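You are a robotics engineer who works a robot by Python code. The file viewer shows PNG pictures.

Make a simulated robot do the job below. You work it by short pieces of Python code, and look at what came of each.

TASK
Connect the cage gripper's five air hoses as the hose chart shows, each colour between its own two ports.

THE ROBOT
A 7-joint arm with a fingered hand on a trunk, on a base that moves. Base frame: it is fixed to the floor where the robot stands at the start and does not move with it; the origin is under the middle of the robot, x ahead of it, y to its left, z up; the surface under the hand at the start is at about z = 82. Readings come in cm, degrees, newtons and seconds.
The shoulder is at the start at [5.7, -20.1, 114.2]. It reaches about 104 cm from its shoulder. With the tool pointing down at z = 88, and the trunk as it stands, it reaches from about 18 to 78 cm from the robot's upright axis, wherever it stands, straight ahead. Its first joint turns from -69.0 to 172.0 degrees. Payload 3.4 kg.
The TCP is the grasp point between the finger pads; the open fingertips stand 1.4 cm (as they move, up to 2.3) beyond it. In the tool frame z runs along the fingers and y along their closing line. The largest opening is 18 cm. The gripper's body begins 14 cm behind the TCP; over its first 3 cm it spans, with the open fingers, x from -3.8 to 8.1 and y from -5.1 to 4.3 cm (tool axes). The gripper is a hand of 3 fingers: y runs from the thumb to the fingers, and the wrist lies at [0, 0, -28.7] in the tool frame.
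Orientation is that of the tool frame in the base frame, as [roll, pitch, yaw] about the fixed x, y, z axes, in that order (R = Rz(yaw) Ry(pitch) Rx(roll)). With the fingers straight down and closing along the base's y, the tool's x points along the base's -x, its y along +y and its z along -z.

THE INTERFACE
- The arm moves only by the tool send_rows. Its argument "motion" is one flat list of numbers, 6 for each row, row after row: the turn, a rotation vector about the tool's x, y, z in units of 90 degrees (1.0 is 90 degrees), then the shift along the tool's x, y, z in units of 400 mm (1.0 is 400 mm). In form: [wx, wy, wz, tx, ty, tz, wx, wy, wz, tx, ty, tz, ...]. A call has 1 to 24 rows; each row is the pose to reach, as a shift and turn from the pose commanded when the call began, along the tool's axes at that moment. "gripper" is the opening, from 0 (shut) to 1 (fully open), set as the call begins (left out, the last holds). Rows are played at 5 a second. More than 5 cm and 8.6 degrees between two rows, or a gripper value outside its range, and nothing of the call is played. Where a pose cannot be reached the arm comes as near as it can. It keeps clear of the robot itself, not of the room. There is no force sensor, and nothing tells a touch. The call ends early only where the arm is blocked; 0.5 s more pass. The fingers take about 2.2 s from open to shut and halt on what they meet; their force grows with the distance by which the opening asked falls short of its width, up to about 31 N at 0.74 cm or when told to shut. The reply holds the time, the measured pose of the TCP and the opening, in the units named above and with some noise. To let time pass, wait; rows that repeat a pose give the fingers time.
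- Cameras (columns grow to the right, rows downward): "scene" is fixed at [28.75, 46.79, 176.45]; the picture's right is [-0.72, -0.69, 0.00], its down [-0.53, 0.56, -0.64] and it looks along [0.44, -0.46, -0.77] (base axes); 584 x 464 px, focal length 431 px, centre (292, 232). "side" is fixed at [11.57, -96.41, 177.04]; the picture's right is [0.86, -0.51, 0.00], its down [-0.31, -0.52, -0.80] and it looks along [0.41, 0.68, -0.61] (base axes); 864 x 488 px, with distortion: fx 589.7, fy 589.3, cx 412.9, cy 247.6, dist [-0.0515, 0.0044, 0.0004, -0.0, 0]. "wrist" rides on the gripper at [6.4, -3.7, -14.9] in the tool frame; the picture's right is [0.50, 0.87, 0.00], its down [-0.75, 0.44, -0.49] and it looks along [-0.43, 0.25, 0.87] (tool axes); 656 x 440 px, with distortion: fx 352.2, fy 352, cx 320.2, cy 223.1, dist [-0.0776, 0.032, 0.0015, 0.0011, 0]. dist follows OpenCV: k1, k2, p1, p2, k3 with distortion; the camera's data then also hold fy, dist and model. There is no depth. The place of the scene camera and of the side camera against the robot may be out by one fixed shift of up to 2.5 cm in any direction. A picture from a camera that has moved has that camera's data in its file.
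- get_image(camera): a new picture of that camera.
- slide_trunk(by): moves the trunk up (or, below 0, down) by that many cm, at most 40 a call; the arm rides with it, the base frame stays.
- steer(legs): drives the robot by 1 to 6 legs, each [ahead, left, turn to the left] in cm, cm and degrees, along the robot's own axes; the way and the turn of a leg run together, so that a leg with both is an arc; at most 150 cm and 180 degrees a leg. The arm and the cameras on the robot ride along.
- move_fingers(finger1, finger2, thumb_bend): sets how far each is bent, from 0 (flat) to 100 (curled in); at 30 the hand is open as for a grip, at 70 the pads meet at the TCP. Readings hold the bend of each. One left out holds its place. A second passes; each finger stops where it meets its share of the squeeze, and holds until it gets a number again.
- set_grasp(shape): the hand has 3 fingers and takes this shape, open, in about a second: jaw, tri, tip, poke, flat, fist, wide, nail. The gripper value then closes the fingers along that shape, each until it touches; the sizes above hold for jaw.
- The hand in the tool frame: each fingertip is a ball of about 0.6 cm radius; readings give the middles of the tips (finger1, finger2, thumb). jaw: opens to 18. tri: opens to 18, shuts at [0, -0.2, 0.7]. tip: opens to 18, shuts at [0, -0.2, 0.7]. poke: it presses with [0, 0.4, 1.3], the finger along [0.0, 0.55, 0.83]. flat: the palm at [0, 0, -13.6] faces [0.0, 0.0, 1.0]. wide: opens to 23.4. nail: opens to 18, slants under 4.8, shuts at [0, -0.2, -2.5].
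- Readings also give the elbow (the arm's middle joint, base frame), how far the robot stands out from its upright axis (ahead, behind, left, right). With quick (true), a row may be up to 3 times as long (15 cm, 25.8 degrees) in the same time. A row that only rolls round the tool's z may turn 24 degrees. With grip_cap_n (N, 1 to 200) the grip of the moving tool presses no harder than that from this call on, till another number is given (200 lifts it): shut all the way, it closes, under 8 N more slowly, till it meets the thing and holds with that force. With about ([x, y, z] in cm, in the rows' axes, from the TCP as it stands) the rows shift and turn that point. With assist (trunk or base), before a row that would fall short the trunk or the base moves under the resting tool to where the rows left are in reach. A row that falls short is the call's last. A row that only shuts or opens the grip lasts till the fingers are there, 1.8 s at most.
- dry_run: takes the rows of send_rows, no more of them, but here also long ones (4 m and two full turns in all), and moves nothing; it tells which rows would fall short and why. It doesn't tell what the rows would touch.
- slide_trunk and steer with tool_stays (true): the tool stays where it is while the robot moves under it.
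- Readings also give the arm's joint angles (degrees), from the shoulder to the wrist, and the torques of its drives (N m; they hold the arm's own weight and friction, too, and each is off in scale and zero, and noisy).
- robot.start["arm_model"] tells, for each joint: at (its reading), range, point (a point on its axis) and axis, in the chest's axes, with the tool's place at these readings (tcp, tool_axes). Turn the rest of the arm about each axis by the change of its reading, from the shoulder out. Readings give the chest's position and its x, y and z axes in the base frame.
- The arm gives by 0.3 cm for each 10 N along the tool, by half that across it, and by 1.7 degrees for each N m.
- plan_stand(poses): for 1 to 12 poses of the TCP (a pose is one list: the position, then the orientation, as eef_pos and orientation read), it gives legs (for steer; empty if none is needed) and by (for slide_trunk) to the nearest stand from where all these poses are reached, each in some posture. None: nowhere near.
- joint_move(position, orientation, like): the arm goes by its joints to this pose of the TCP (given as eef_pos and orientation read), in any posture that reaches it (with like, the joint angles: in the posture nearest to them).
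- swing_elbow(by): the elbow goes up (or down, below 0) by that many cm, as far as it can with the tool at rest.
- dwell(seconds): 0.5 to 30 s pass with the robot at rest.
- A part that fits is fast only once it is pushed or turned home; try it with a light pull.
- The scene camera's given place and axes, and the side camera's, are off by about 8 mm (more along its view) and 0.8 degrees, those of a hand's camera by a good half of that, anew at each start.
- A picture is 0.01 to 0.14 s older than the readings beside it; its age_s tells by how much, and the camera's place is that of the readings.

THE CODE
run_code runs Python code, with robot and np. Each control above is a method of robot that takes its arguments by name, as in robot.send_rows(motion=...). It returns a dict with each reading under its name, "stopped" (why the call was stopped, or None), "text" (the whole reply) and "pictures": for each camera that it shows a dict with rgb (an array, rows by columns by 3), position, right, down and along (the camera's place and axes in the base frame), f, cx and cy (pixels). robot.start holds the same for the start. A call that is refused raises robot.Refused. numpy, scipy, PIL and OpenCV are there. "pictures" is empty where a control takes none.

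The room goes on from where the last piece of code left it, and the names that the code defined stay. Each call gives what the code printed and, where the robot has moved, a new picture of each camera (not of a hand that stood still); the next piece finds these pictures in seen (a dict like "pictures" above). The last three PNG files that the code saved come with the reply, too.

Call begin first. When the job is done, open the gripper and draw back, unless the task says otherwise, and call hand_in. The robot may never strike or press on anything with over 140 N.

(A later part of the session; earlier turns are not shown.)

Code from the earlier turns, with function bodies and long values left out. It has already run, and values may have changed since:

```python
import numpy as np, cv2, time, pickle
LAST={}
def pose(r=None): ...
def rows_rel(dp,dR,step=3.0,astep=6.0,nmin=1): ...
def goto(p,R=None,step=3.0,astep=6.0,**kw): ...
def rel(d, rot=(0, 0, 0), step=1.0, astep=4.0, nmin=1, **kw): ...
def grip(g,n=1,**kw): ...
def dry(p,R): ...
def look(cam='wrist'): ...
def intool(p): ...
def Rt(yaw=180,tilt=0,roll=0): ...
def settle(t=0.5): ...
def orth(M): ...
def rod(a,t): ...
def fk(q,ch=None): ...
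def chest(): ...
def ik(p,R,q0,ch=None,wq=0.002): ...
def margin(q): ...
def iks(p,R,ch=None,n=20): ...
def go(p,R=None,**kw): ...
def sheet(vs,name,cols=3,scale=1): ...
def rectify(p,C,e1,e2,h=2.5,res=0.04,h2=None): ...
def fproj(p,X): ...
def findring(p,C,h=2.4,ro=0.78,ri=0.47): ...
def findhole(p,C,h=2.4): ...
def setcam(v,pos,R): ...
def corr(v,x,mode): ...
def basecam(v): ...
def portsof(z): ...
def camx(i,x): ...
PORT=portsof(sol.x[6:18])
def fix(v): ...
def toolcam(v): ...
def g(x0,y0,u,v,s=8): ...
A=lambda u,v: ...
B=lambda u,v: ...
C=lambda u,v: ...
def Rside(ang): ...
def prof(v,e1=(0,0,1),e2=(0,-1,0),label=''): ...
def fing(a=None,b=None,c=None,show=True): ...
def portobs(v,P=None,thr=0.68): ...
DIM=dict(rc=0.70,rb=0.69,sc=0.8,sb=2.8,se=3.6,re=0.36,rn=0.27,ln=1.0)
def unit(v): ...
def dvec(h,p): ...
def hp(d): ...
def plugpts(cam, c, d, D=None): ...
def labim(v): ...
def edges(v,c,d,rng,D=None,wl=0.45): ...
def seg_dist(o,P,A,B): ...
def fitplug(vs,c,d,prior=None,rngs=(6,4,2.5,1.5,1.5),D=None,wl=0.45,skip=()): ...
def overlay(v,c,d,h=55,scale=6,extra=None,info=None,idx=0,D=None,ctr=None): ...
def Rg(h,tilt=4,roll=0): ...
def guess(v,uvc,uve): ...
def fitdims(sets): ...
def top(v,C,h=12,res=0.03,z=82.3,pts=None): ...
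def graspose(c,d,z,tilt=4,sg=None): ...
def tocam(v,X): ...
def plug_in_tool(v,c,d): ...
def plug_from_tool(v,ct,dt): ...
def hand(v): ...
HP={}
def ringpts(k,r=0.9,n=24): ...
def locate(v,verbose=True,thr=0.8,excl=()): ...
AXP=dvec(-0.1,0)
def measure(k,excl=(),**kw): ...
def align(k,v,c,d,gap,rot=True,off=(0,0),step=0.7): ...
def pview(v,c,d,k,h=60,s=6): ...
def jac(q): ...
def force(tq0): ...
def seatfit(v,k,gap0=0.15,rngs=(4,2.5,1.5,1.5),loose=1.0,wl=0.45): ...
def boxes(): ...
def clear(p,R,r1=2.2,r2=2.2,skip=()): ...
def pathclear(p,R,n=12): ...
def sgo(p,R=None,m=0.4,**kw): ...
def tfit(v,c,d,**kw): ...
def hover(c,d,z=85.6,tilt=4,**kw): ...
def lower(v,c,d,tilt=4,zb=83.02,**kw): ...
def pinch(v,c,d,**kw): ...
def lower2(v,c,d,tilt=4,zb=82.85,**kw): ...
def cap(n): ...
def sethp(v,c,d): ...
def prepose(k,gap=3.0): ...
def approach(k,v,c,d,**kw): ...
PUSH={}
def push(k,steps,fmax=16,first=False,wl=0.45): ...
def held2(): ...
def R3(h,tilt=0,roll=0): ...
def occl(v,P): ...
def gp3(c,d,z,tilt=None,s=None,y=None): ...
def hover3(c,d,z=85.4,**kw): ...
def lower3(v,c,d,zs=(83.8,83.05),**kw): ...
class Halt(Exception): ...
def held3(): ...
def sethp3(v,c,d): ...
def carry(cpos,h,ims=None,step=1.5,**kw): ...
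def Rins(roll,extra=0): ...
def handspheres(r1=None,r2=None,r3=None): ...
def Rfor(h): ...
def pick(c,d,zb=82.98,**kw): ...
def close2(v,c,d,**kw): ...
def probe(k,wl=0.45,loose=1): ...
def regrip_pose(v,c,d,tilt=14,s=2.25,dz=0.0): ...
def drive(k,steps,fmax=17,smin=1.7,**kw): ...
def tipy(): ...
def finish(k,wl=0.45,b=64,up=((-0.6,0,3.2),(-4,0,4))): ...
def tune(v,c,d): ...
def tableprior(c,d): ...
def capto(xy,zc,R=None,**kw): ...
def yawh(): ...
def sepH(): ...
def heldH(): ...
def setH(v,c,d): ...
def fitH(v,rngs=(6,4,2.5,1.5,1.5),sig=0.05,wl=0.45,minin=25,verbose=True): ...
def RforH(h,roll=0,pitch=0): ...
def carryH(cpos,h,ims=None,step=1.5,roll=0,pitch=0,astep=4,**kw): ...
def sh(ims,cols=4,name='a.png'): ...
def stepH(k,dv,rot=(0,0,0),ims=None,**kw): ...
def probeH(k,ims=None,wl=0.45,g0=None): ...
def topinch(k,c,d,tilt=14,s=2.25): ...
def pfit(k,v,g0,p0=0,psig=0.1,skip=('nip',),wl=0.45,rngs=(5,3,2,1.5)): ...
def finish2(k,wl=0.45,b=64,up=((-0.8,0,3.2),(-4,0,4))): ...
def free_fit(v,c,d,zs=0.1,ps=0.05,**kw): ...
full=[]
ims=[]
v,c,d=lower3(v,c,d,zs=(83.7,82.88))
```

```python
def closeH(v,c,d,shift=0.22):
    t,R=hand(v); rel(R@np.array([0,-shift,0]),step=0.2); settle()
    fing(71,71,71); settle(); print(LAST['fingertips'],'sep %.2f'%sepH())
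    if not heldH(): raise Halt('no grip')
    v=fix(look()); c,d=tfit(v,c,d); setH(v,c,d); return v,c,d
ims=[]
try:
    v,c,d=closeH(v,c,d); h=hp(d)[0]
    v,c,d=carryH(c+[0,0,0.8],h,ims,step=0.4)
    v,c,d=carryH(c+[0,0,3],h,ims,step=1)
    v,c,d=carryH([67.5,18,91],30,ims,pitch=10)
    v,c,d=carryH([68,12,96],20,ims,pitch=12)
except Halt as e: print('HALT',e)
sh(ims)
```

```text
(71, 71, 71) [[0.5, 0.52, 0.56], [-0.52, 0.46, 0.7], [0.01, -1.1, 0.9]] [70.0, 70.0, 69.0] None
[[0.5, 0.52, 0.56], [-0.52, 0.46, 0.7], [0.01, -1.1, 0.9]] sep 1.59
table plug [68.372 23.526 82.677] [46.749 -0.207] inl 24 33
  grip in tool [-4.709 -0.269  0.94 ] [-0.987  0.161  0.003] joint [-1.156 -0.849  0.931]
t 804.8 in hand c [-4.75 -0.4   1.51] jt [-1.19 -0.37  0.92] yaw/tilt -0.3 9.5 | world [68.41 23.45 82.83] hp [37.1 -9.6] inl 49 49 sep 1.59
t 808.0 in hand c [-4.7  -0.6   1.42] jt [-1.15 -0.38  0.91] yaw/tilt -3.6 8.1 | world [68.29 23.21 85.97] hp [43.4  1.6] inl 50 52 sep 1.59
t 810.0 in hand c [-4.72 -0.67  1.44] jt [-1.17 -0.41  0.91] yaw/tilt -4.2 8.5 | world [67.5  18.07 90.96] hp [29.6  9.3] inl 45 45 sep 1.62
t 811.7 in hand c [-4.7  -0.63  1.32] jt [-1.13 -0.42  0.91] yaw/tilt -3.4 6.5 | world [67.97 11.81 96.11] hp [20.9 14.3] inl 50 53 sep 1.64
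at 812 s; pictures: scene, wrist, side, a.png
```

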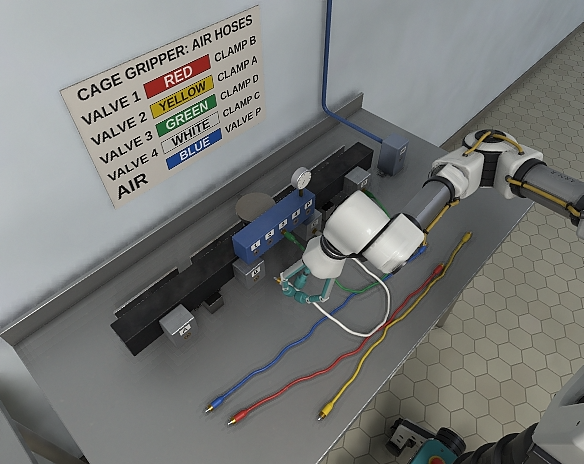

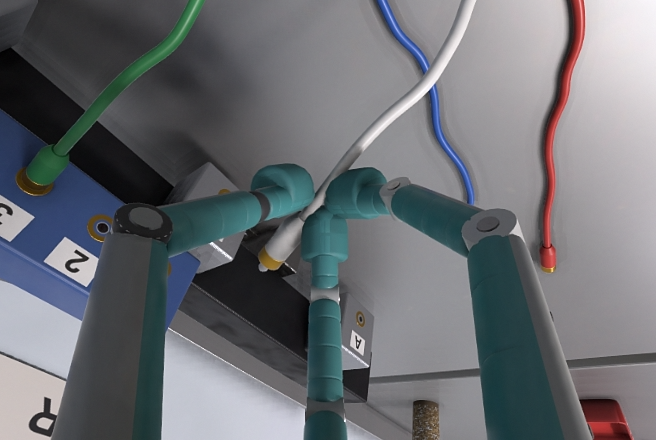

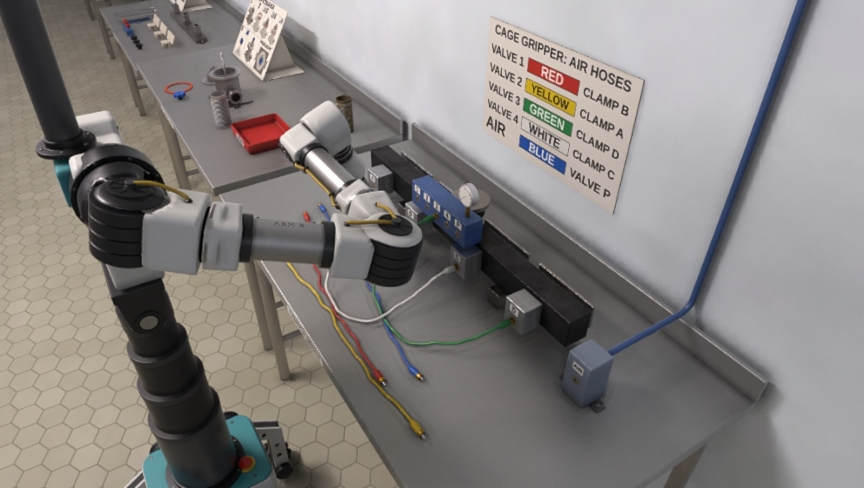

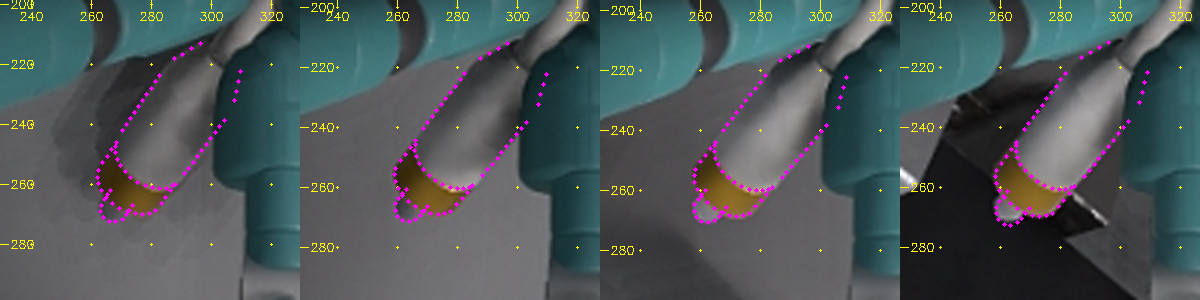

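```python
HP['ref'][1]=-0.39; ims=[]
try:
    v,c,d=carryH([69.5,6,100],12,ims,pitch=10)
    v,c,d=carryH([71,1,100.5],5,ims,pitch=8)
    v,c,d=carryH([72,-3.8,99.5],0,ims,pitch=5)
    v,c,d=carryH([73,-3.55,95.55],0,ims,step=1.0)
    R=RforH(0); print(clear(PORT['4']-R@HP['c'],R),LAST['fingertips'],LAST['joint angles'])
except Halt as e: print('HALT',e)
sh(ims)
```

```text
t 813.7 in hand c [-4.73 -0.57  1.37] jt [-1.17 -0.4   0.91] yaw/tilt -2.8 7.3 | world [69.4   6.19 99.84] hp [12.9  8.9] inl 46 48 sep 1.64
t 815.6 in hand c [-4.7  -0.58  1.31] jt [-1.13 -0.4   0.89] yaw/tilt -2.8 6.7 | world [ 70.99   0.97 100.65] hp [4.9 9. ] inl 48 52 sep 1.64
t 817.4 in hand c [-4.69 -0.59  1.25] jt [-1.11 -0.4   0.89] yaw/tilt -3.1 5.9 | world [71.89 -3.82 99.25] hp [-0.5  5.6] inl 47 52 sep 1.62
t 820.1 in hand c [-4.72 -0.6   1.34] jt [-1.15 -0.45  0.91] yaw/tilt -2.4 6.9 | world [73.   -3.45 95.58] hp [ 0.8 -0.9] inl 47 50 sep 1.63
[(1.14, 'plug3', 19), (1.32, 'valve', 21), (4.36, 'clampC', 33)] [[0.5, 0.6, 0.74], [-0.52, 0.46, 0.7], [0.01, -1.1, 0.9]] [77.5, 33.6, -76.9, 109.6, 74.8, -97.2, -20.0]
at 821 s; pictures: scene, wrist, side, a.png
```

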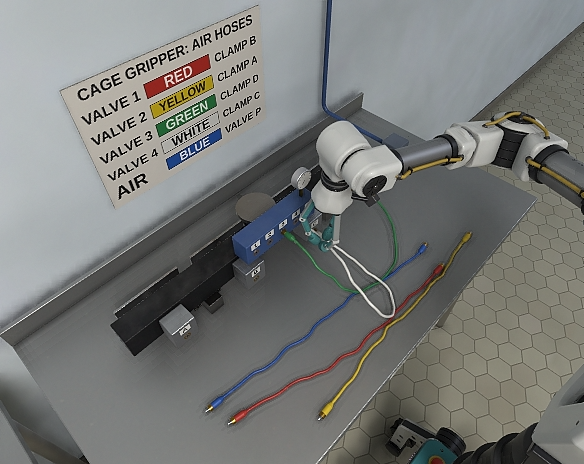

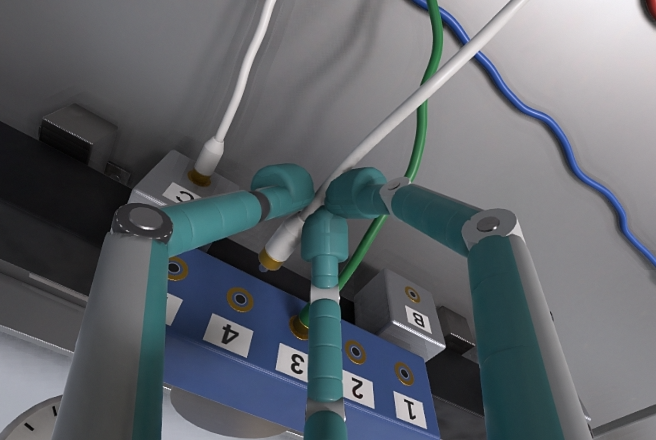

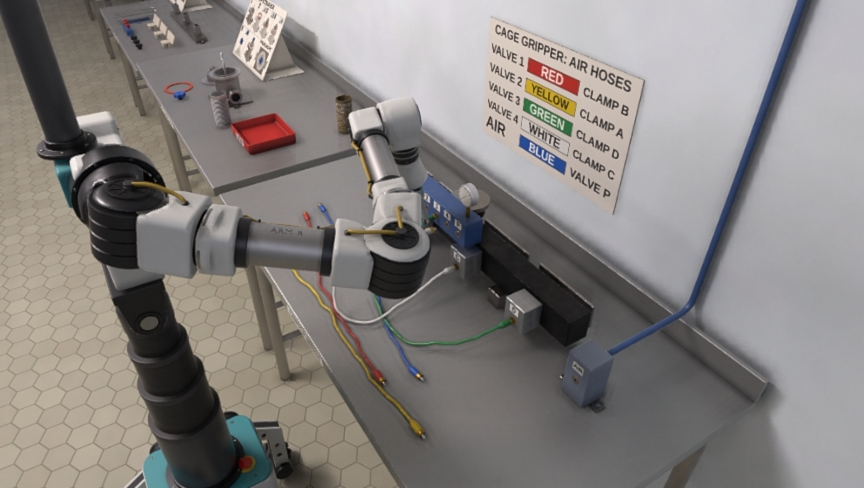

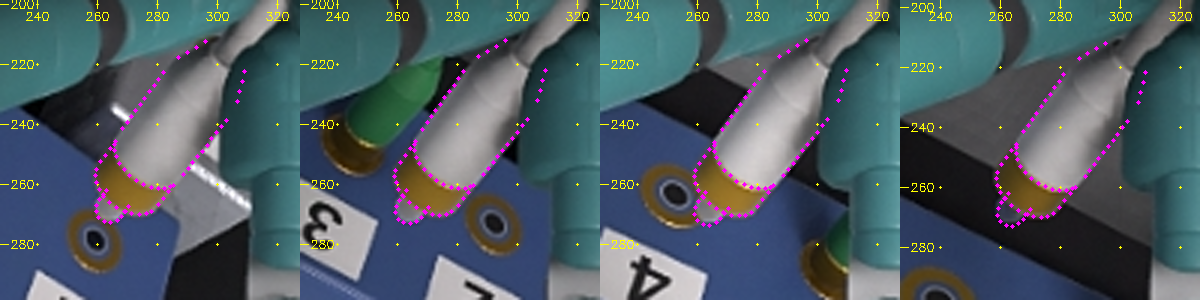

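```python
def approachH(k,ims):
    settle(); v,c,d=measure(k); ims.append(pview(v,c,d,k,50,4))
    align(k,v,c,d,2.2); settle(); v,c,d=measure(k); ims.append(pview(v,c,d,k,50,4))
    align(k,v,c,d,1.55,rot=np.abs(hp(d)).max()>1.5); settle(); v,c,d=measure(k); ims.append(pview(v,c,d,k,50,4))
    e=(c+0.8*d-PORT[k])[1:]
    if np.abs(e).max()>0.07:
        align(k,v,c,d,1.45,rot=False); settle(); v,c,d=measure(k); ims.append(pview(v,c,d,k,50,4))
    return v,c,d
k='4'; ims=[]
try: v,c,d=approachH(k,ims)
except Halt as e: print('HALT',e)
sh(ims)
```

```text
locate ['B', '1', '2', '4'] [-0.009 -0.069  0.023  0.021 -0.013 -0.035] res [ 0.02  0.06 -0.   -0.06  0.03  0.07 -0.06 -0.07]
t 821.5 in hand c [-4.74 -0.6   1.37] jt [-1.17 -0.43  0.92] yaw/tilt -2.7 7.2 | world [73.03 -3.54 95.56] hp [ 0.6 -1.2] inl 49 51 sep 1.63
  port 4 collar gap 3.87 tip off y,z [0.017 0.017] collar off [0.009 0.034] hp [ 0.556 -1.224]
  move [ 1.657  0.051 -0.139] rot [-0.002 -1.224 -0.655]
locate ['B', '1', '2', '4'] [ 0.035  0.009 -0.001 -0.041 -0.005  0.033] res [ 0.03 -0.    0.   -0.1  -0.02  0.04 -0.    0.06]
t 823.1 in hand c [-4.74 -0.62  1.41] jt [-1.18 -0.45  0.91] yaw/tilt -2.8 7.9 | world [74.71 -3.48 95.43] hp [-0.  -0.8] inl 49 52 sep 1.63
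  port 4 collar gap 2.19 tip off y,z [ 0.068 -0.104] collar off [ 0.069 -0.094] hp [-0.024 -0.781]
  move [ 0.635 -0.067  0.104] rot [0. 0. 0.]
locate ['B', '1', '2', '4'] [ 0.017 -0.092 -0.018 -0.038  0.013 -0.003] res [ 0.06  0.02  0.02 -0.03 -0.06 -0.04 -0.03  0.04]
t 824.2 in hand c [-4.74 -0.63  1.43] jt [-1.19 -0.42  0.9 ] yaw/tilt -3.4 8.4 | world [75.32 -3.62 95.59] hp [-0.6 -1.3] inl 48 49 sep 1.63
  port 4 collar gap 1.57 tip off y,z [-0.079  0.041] collar off [-0.07   0.059] hp [-0.622 -1.306]
  move [ 0.125  0.08  -0.041] rot [0. 0. 0.]
locate ['B', '1', '2', '4'] [-0.012 -0.018  0.071 -0.027 -0.019  0.014] res [-0.05 -0.08  0.04 -0.    0.02  0.09 -0.03 -0.02]
t 825.3 in hand c [-4.74 -0.64  1.43] jt [-1.18 -0.43  0.9 ] yaw/tilt -3.4 8.5 | world [75.44 -3.58 95.54] hp [-0.7 -1.3] inl 48 49 sep 1.63
  port 4 collar gap 1.45 tip off y,z [-0.041 -0.005] collar off [-0.032  0.014] hp [-0.661 -1.345]
at 825 s; pictures: scene, wrist, side, a.png
```

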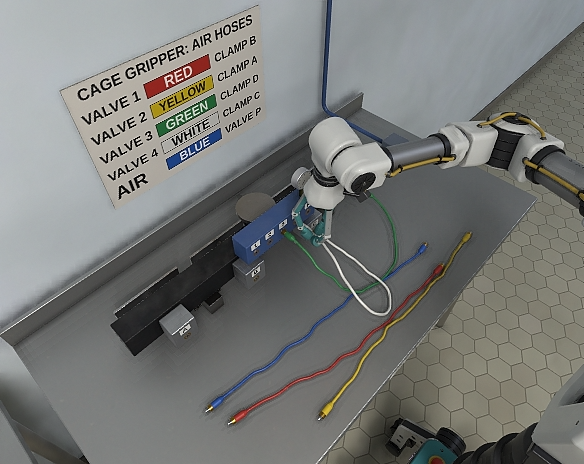

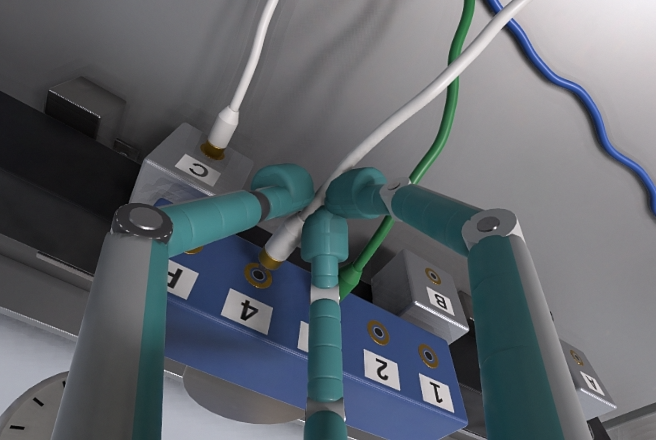

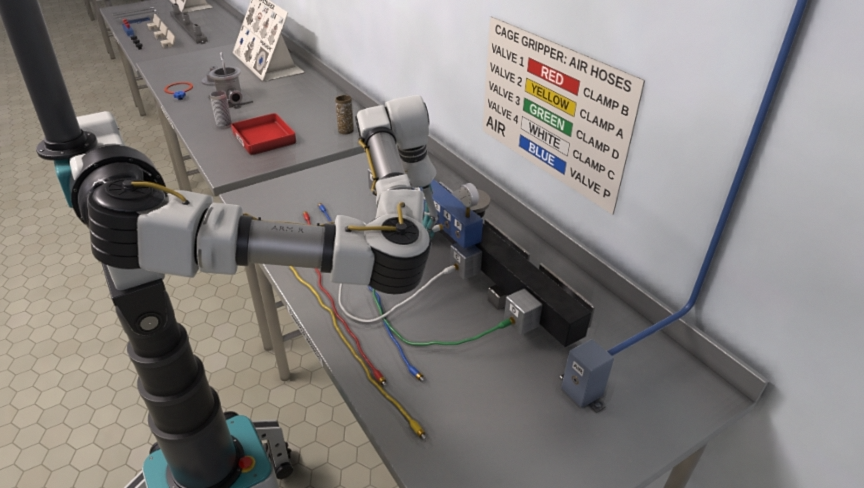

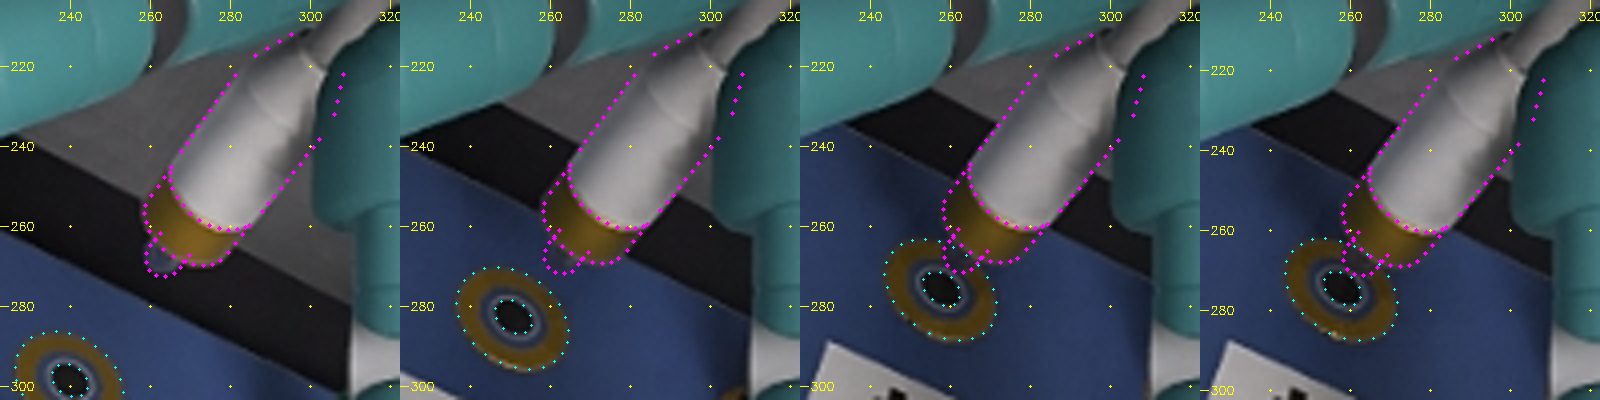

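```python
def enterH(k,ims,steps=(0.3,0.2,0.15,0.15,0.15,0.15,0.2,0.2,0.2),fmax=6.5,amax=4.5,first=True):
    if first: PUSH.update(tq0=np.array(LAST['joint torques']))
    for dx in steps:
        v,c,d=stepH(k,[dx,0,0],ims=ims)
        if PUSH['F']>fmax or np.abs(hp(d)).max()>amax or (PUSH['F']>3 and PUSH['gap']>0.85): break
    return v,c,d
ims=[]
try: v,c,d=enterH(k,ims)
except Halt as e: print('HALT',e)
sh(ims[-8:])
```

```text
gap 1.15 off [0.09 0.01] hp [-0.7 -1.8] F [ 0.1 -0.1  0. ] | c [-4.74 -0.64  1.45] jt [-1.19 -0.42  0.89] tips [ 0.5   0.6   0.74 -0.52  0.46  0.7   0.01 -1.1   0.9 ] tcp [70.84 -3.05 96.39]
gap 0.98 off [0.04 0.01] hp [-0.6 -1.6] F [ 0.3 -0.1 -0.2] | c [-4.74 -0.64  1.44] jt [-1.19 -0.42  0.89] tips [ 0.5   0.6   0.74 -0.52  0.46  0.7   0.01 -1.1   0.9 ] tcp [71.01 -3.11 96.37]
gap 0.80 off [ 0.08 -0.12] hp [ 0.3 -2.9] F [ 0.6 -0.1 -0. ] | c [-4.73 -0.59  1.52] jt [-1.19 -0.44  0.9 ] tips [ 0.5   0.6   0.74 -0.52  0.46  0.7   0.01 -1.1   0.9 ] tcp [71.19 -3.11 96.33]
gap 0.76 off [ 0.06 -0.08] hp [-0.5 -3.3] F [ 1.6 -0.1 -0.3] | c [-4.7  -0.62  1.54] jt [-1.16 -0.42  0.9 ] tips [ 0.5   0.6   0.74 -0.52  0.46  0.7   0.01 -1.1   0.9 ] tcp [71.26 -3.09 96.4 ]
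gap 0.63 off [ 0.1  -0.12] hp [ 0.5 -4. ] F [2.6 0.1 0.8] | c [-4.68 -0.59  1.59] jt [-1.15 -0.46  0.9 ] tips [ 0.57  0.62  0.6  -0.52  0.46  0.7   0.01 -1.1   0.9 ] tcp [71.41 -3.09 96.4 ]
gap 0.62 off [ 0.05 -0.08] hp [ 0.2 -3. ] F [3.8 0.1 0.1] | c [-4.65 -0.58  1.52] jt [-1.11 -0.42  0.9 ] tips [ 0.57  0.62  0.6  -0.52  0.46  0.7   0.01 -1.1   0.9 ] tcp [71.46 -3.15 96.39]
gap 0.43 off [ 0.08 -0.12] hp [-0.1 -3.1] F [ 5.6 -0.2  0.4] | c [-4.62 -0.59  1.51] jt [-1.08 -0.41  0.89] tips [ 0.57  0.62  0.6  -0.5   0.5   0.6   0.01 -1.1   0.9 ] tcp [71.68 -3.11 96.36]
gap 0.53 off [-0.05  0.16] hp [-3.   1.1] F [7.2 0.2 0.3] | c [-4.47 -0.65  1.26] jt [-0.91 -0.29  0.91] tips [ 0.57  0.62  0.6  -0.5   0.5   0.6   0.01 -1.1   0.9 ] tcp [71.75 -3.16 96.41]
at 834 s; pictures: scene, wrist, side, a.png
```

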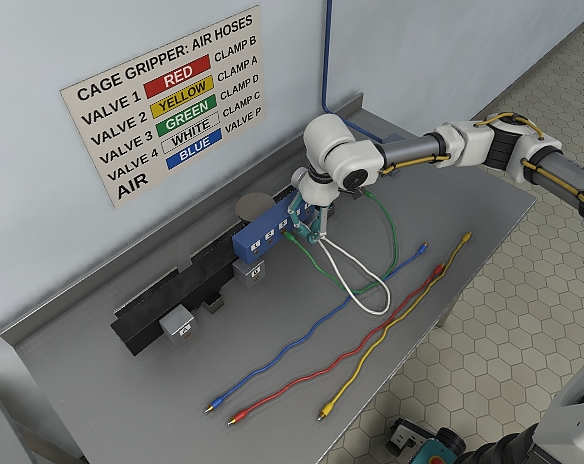

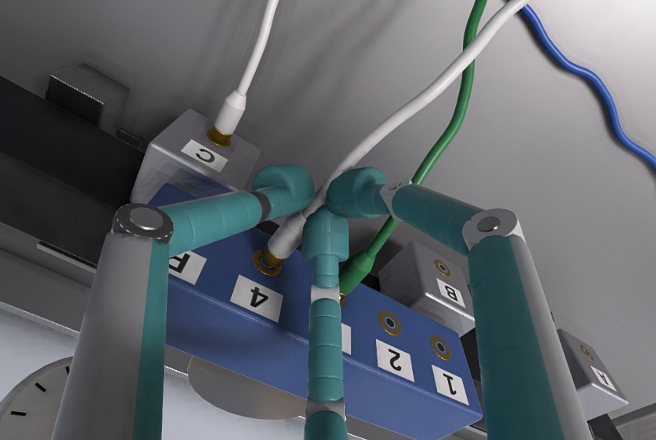

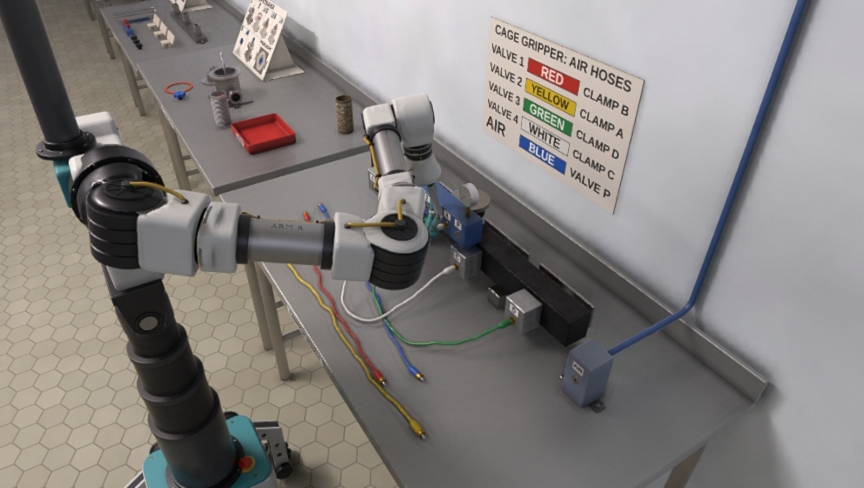

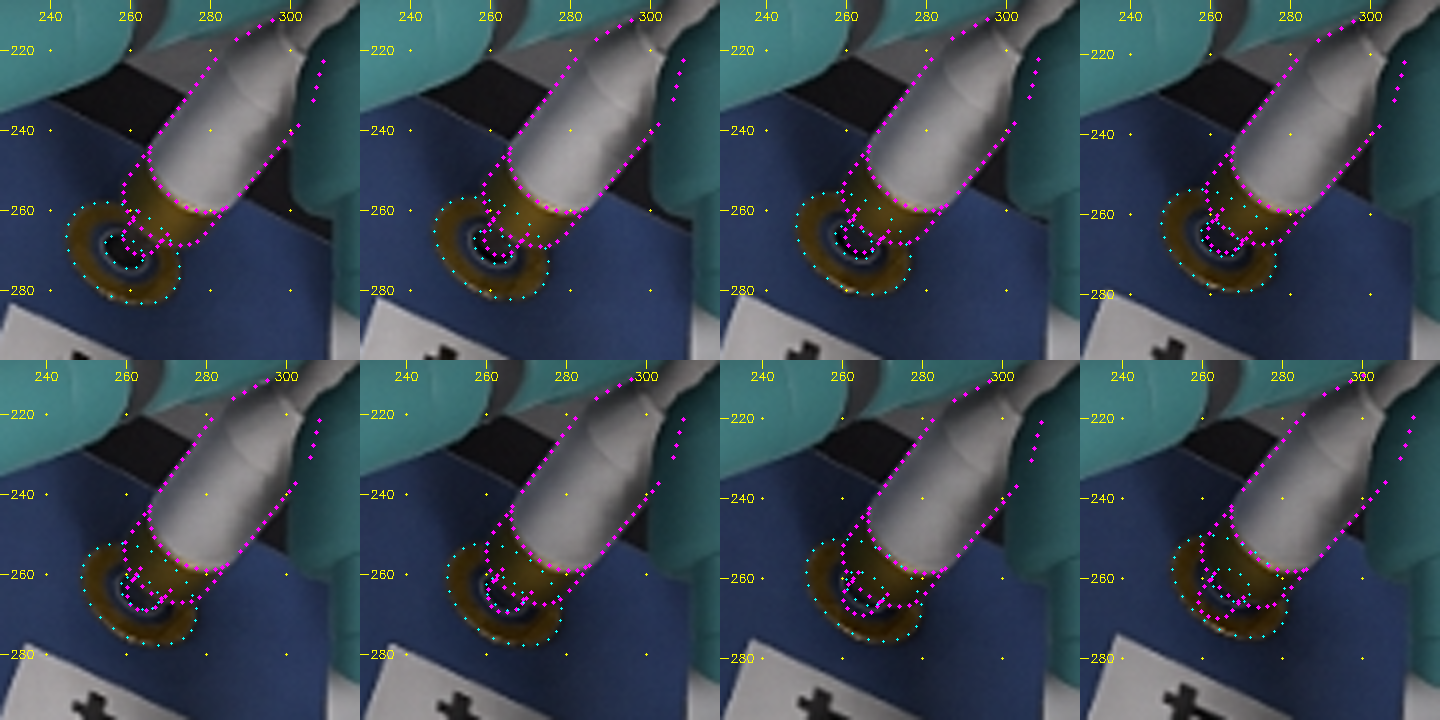

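```python
ims=[]; PUSH['gap']=0.42
v,c,d=probeH(k,ims)
for dx in (0.15,0.15,0.15,0.15,0.15):
    rel([dx,0,0],step=0.2); settle(); v,c,d=probeH(k,ims)
    if sepH()<1.35 or PUSH['gap']<0.18 or PUSH['F']>14 or np.abs(hp(d)).max()>5: break
sh(ims,3)
```

```text
gap 0.70 off [-0.03  0.17] hp [ 0.2 -6.4] inl 52 52 F [7.2 0.2 0.3] | c [-4.3  -0.63  1.22] jt [-0.8  -0.47  0.4 ] tips [ 0.57  0.62  0.6  -0.5   0.5   0.6   0.01 -1.1   0.9 ] tcp [71.76 -3.16 96.41]
gap 0.65 off [-0.03  0.15] hp [-0.7 -5.4] inl 51 52 F [8.1 0.2 0.1] | c [-4.28 -0.65  1.21] jt [-0.76 -0.44  0.45] tips [ 0.57  0.62  0.6  -0.4   0.56  0.62  0.01 -0.98  0.86] tcp [71.83 -3.14 96.37]
at 835 s; pictures: scene, wrist, side, a.png
```

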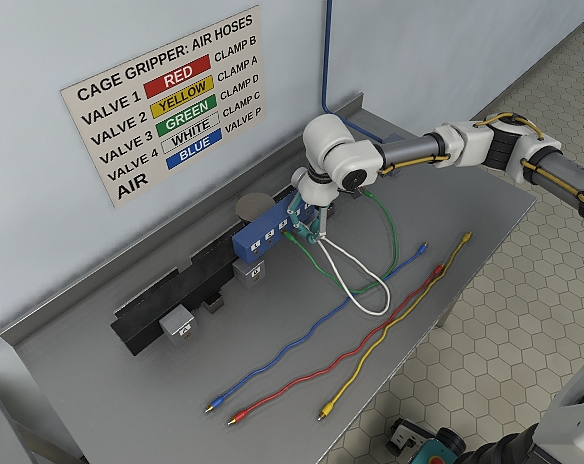

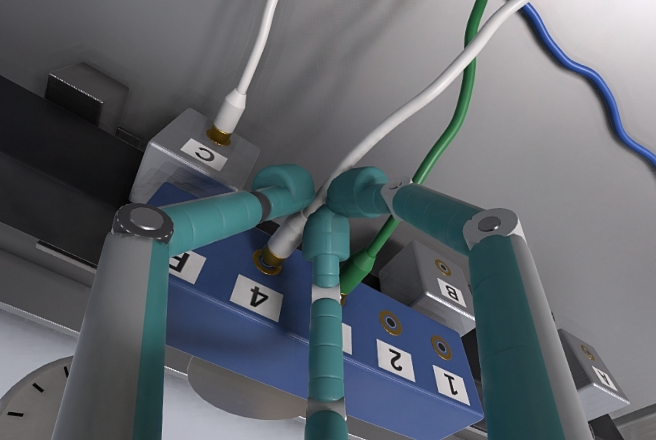

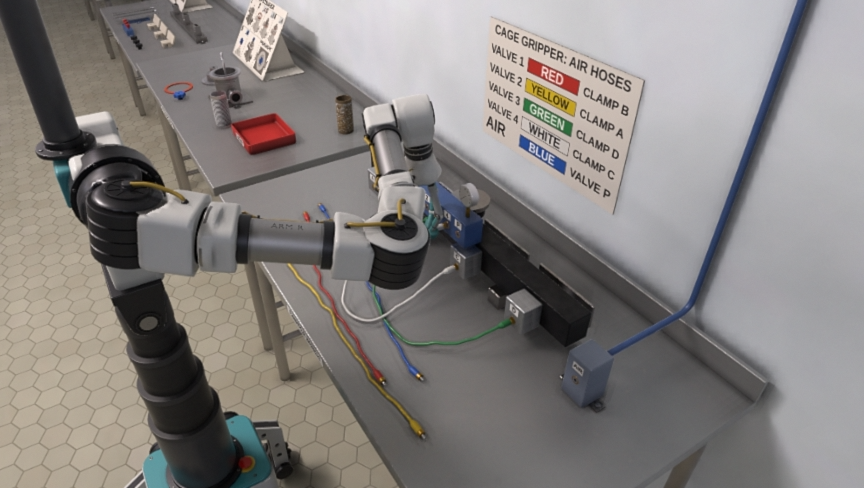

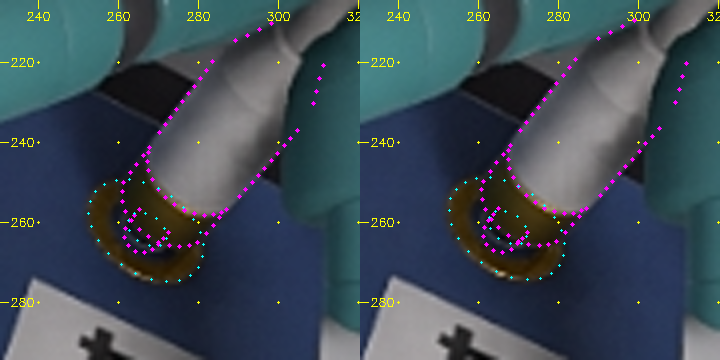

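```python
def probeH(k,ims=None,wl=0.45,g0=None,held=True):
    v=locate(fix(look()),verbose=False,excl=(k,)); F=force(PUSH['tq0']); cands=[]
    g0=PUSH['gap'] if g0 is None else g0
    for g in (g0,max(g0-0.3,0.03),g0+0.2):
        def prior(c,d):
            e=c+d*(PORT[k][0]-c[0])-PORT[k]; a,b=plug_in_tool(v,c,d)
            return np.array([e[1]/0.12,e[2]/0.015,(d[1]-AXP[1])/0.15,((a-3.6*b)[2]-HP['ref'][2])/0.02 if held else (d[2]-0.09)/0.02])
        c,d,info=fitplug([v],PORT[k]-AXP*g,AXP,prior,rngs=(5,3,2,1.5),skip=('nip','cf','collar'),wl=wl); cands.append((info['inl']/max(1,info['n'])*(info['n']>8),c,d,info))
    _,c,d,info=max(cands,key=lambda t:t[0]); PUSH['gap']=PORT[k][0]-c[0]; PUSH['F']=F[0]; ct,dt=plug_in_tool(v,c,d)
    print('gap %.2f'%PUSH['gap'],'off',np.round((c-PORT[k])[1:],2),'hp',np.round(hp(d),1),'inl',info['inl'],info['n'],'F',np.round(F[:3],1),'| c',np.round(ct,2),'jt',np.round(ct-3.6*dt,2),'tips',v['tips'].ravel(),'sep %.2f'%sepH(),'tcp',np.round(hand(v)[0],2))
    if ims is not None: ims.append(pview(v,c,d,k,45,4))
    return v,c,d
ims=[]; PUSH['gap']=0.42
v,c,d=probeH(k,ims)
for dx in (0.15,0.15,0.15,0.15,0.15):
    rel([dx,0,0],step=0.2); settle(); v,c,d=probeH(k,ims)
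    if sepH()<1.35 or PUSH['gap']<0.18 or PUSH['F']>14 or np.abs(hp(d)).max()>4: break
sh(ims,3)
```

```text
gap 0.42 off [0.02 0.  ] hp [-1.8 -0.4] inl 31 31 F [8.1 0.2 0.1] | c [-4.49 -0.61  1.37] jt [-0.93 -0.33  0.93] tips [ 0.57  0.62  0.6  -0.4   0.56  0.62  0.01 -0.98  0.86] sep 1.57 tcp [71.83 -3.14 96.37]
gap 0.35 off [-0.01 -0.  ] hp [-4.7  0.4] inl 29 32 F [9.3 0.1 0.6] | c [-4.38 -0.65  1.32] jt [-0.83 -0.18  0.93] tips [ 0.71  0.61  0.67 -0.4   0.56  0.62  0.01 -0.98  0.86] sep 1.56 tcp [72.01 -3.12 96.32]
at 836 s; pictures: scene, wrist, side, a.png
```

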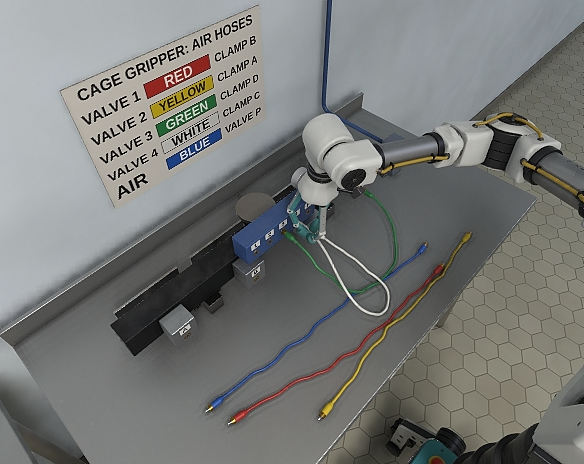

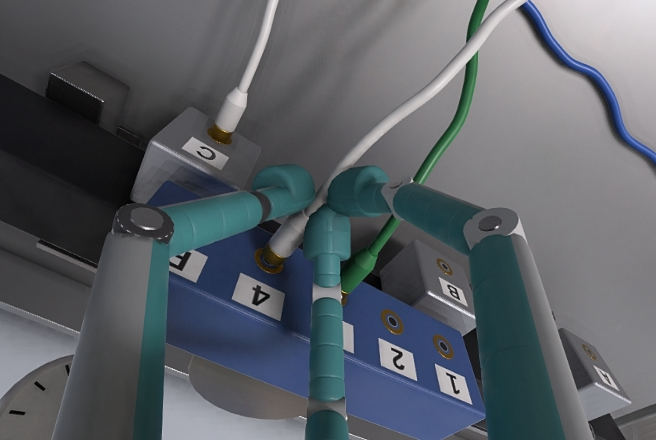

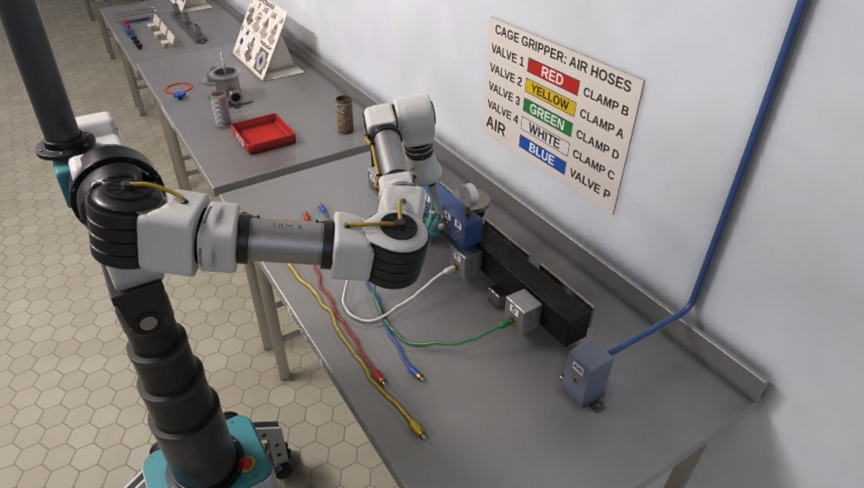

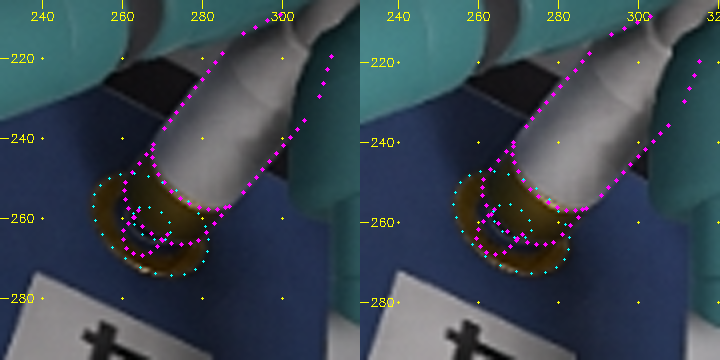

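```python
ims=[]
rel([0.05,-0.15,0.03],step=0.2); settle(); v,c,d=probeH(k,ims)
for dx in (0.15,0.15,0.15,0.15,0.15):
    if sepH()<1.35 or PUSH['gap']<0.18 or PUSH['F']>14 or np.abs(hp(d)).max()>4.5: break
    rel([dx,0,0],step=0.2); settle(); v,c,d=probeH(k,ims)
sh(ims,3)
```

```text
gap 0.35 off [-0.04  0.  ] hp [4.7 0.1] inl 26 27 F [9.7 0.4 0.5] | c [-4.36 -0.54  1.34] jt [-0.79 -0.67  0.93] tips [ 0.58  0.47  0.71 -0.3   0.14  0.53 -0.05 -1.14  0.81] sep 1.44 tcp [72.04 -3.26 96.35]
at 838 s; pictures: scene, wrist, side, a.png
```

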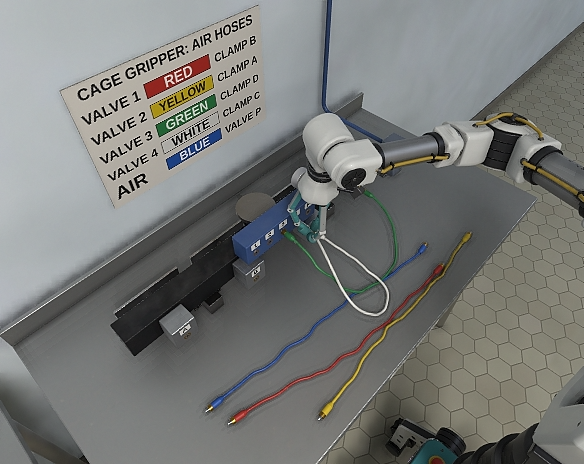

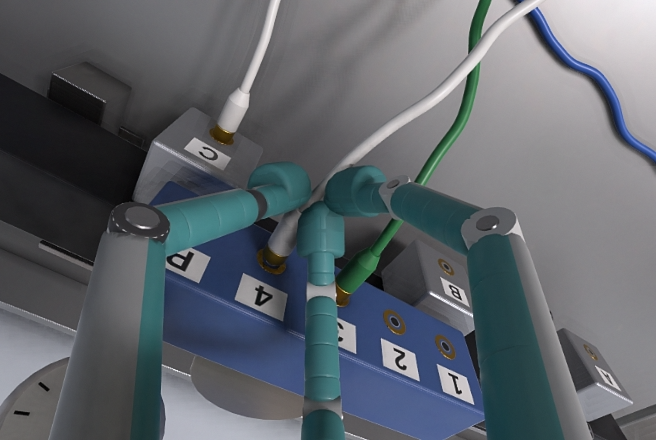

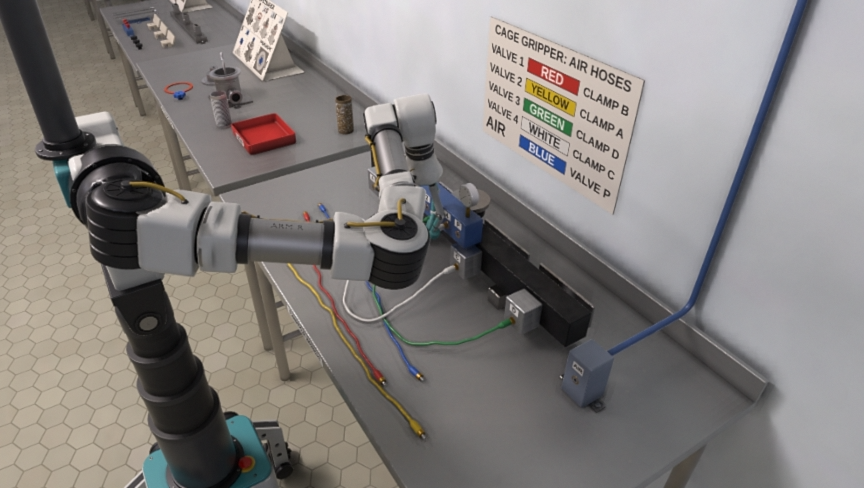

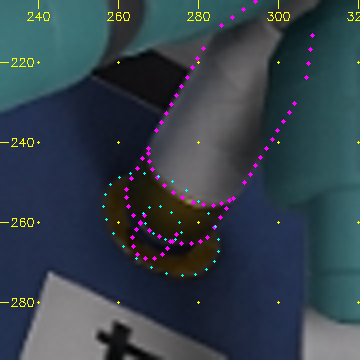

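```python
def releaseH(k,ims,thumb=62):
    for i in range(8):
        F=force(PUSH['tq0'])[0]
        if F<1.2: break
        rel([-min(0.35,max(0.08,F*0.05)),0,0],step=0.25); settle()
    v,c,d=probeH(k,ims)
    fing(69,69,66,show=False); fing(69,69,thumb,show=False); settle(); v,c,d=probeH(k,ims,held=False)
    rel([-0.3,-0.25,0.7],step=0.4); rel([-1.5,0,2.5],step=1.0); settle(); v,c,d=probeH(k,ims,held=False)
    return v,c,d
ims=[]
v,c,d=releaseH(k,ims); sh(ims)
```

```text
gap 0.39 off [-0.04  0.01] hp [ 1.7 -0.8] inl 31 32 F [1.  0.  0.2] | c [-4.52 -0.54  1.42] jt [-0.95 -0.48  0.93] tips [ 0.54  0.52  0.54 -0.44  0.34  0.61  0.03 -1.21  0.88] sep 1.64 tcp [71.83 -3.27 96.38]
gap 0.33 off [-0.02 -0.03] hp [2.8 5. ] inl 25 27 F [-0.4 -0.3  0.1] | c [-4.54 -0.54  1.45] jt [-0.94 -0.54  1.32] tips [ 0.67  0.56  0.65 -0.71  0.41  0.77 -0.05 -2.28  0.72] sep 2.76 tcp [71.86 -3.25 96.38]
gap 0.40 off [ 0.02 -0.03] hp [-1.2  4.9] inl 37 38 F [ 0.5  0.3 -0.8] | c [-5.95 -0.28  4.83] jt [-2.37 -0.04  4.7 ] tips [ 0.67  0.56  0.65 -0.71  0.41  0.77 -0.05 -2.28  0.72] sep 2.76 tcp [69.99 -3.55 99.56]
at 846 s; pictures: scene, wrist, side, a.png
```

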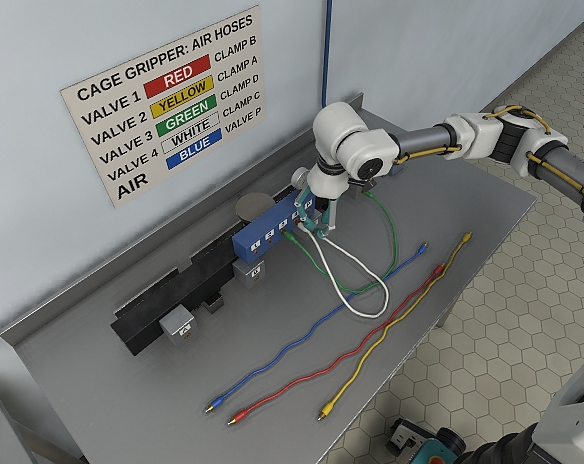

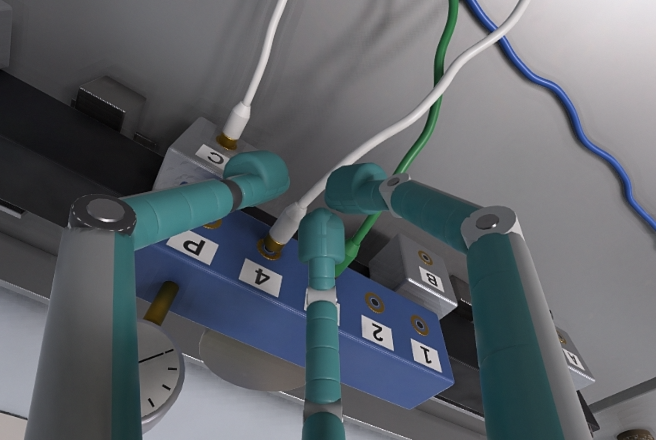

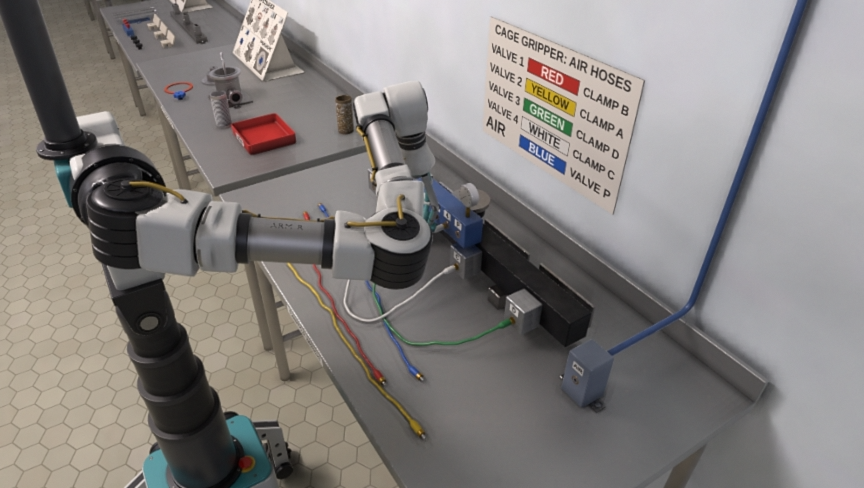

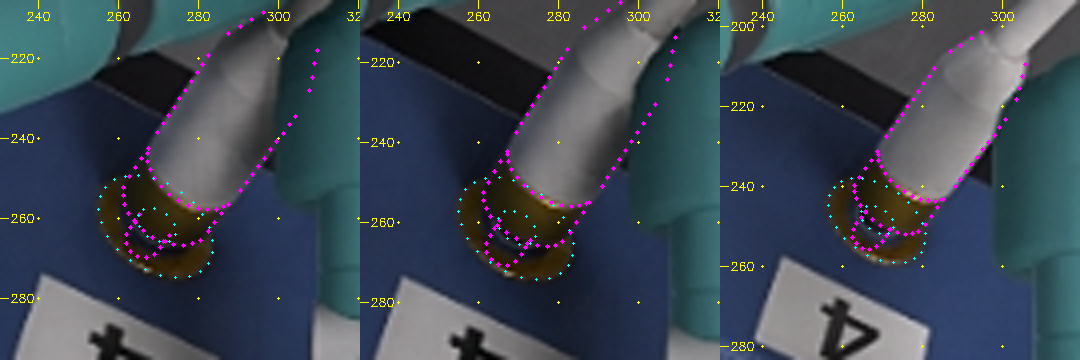

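```python
vA=v; cA,dA=c.copy(),d.copy()
def topinch(k,c,d,tilt=14,s=2.25,b=65):
    R=Rg(0,tilt); g=c-d*s; p=g-R@np.array([0,0.62,0.88])
    t,R0=pose()
    if not sgo([min(t[0],PORT[k][0]-8.5),t[1],max(t[2],p[2]+4)],R0,step=1.5): raise Halt('move')
    if not sgo(p+[-4.5,0,4.0],R,step=1.5,astep=7): raise Halt('move')
    fing(b,b,0); settle(1.0)
    if not sgo(p+[-0.5,0,2.0],R,step=1.2,m=0.2): raise Halt('move')
    settle(); return locate(fix(look()),verbose=False,excl=(k,))
def fit2(k,vs,c,d):
    def prior(c,d):
        e=c+d*(PORT[k][0]-c[0])-PORT[k]; return np.array([e[1]/0.08,e[2]/0.03,(d[1]-AXP[1])/0.15,(d[2]-0.095)/0.02])
    c,d,info=fitplug(vs,c,d,prior,rngs=(4,2.5,1.5,1.5),skip=('nip',))
    ct,dt=plug_in_tool(vs[-1],c,d); g=ct+dt*(0.62-ct[1])/dt[1]; PUSH['gap']=PORT[k][0]-c[0]
    print('gap %.2f'%(PORT[k][0]-c[0]),'off',np.round((c-PORT[k])[1:],2),'hp',np.round(hp(d),1),'inl',info['inl'],info['n'],'c',np.round(ct,2),'at y=.62',np.round(g,2))
    return c,d
ims=[]
try:
    v=topinch(k,c,d); c,d=fit2(k,[vA,v],c,d); ims.append(pview(v,c,d,k,60,4))
    regrip_pose(v,c,d,dz=0.5); settle(); v=locate(fix(look()),verbose=False,excl=(k,)); c,d=fit2(k,[vA,v],c,d); ims.append(pview(v,c,d,k,60,4))
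    tq0=np.array(LAST['joint torques'])
    regrip_pose(v,c,d,dz=-0.1); settle(); v=locate(fix(look()),verbose=False,excl=(k,)); c,d=fit2(k,[vA,v],c,d); ims.append(pview(v,c,d,k,60,4)); print(force(tq0)[:3],LAST['fingertips'])
except Halt as e: print('HALT',e)
sh(ims)
```

```text
(65, 65, 0) [[1.57, 0.9, 0.69], [-1.52, 0.88, 0.75], [0.05, -11.99, -0.57]] [65.0, 65.0, 31.0] None
gap 0.42 off [ 0.01 -0.04] hp [-1.   4.9] inl 93 99 c [-0.03  2.7   3.31] at y=.62 [0.02 0.62 2.98]
clear [(0.08, 'plug3', 3), (0.78, 'valve', 3), (2.37, 'gauge', 20)]
gap 0.45 off [-0.   -0.02] hp [-1.1  4.8] inl 107 115 c [-0.05  2.67  1.7 ] at y=.62 [-0.02  0.62  1.36]
clear [(-0.22, 'plug3', 3), (0.81, 'valve', 3), (2.42, 'gauge', 21)]
gap 0.40 off [ 0.03 -0.06] hp [-0.8  5.2] inl 109 119 c [-0.03  2.94  1.1 ] at y=.62 [0.01 0.62 0.76]
[-0.091  0.146  0.406] [[1.57, 0.9, 0.69], [-1.52, 0.88, 0.75], [0.04, -13.82, -1.49]]
at 859 s; pictures: scene, wrist, side, a.png
```

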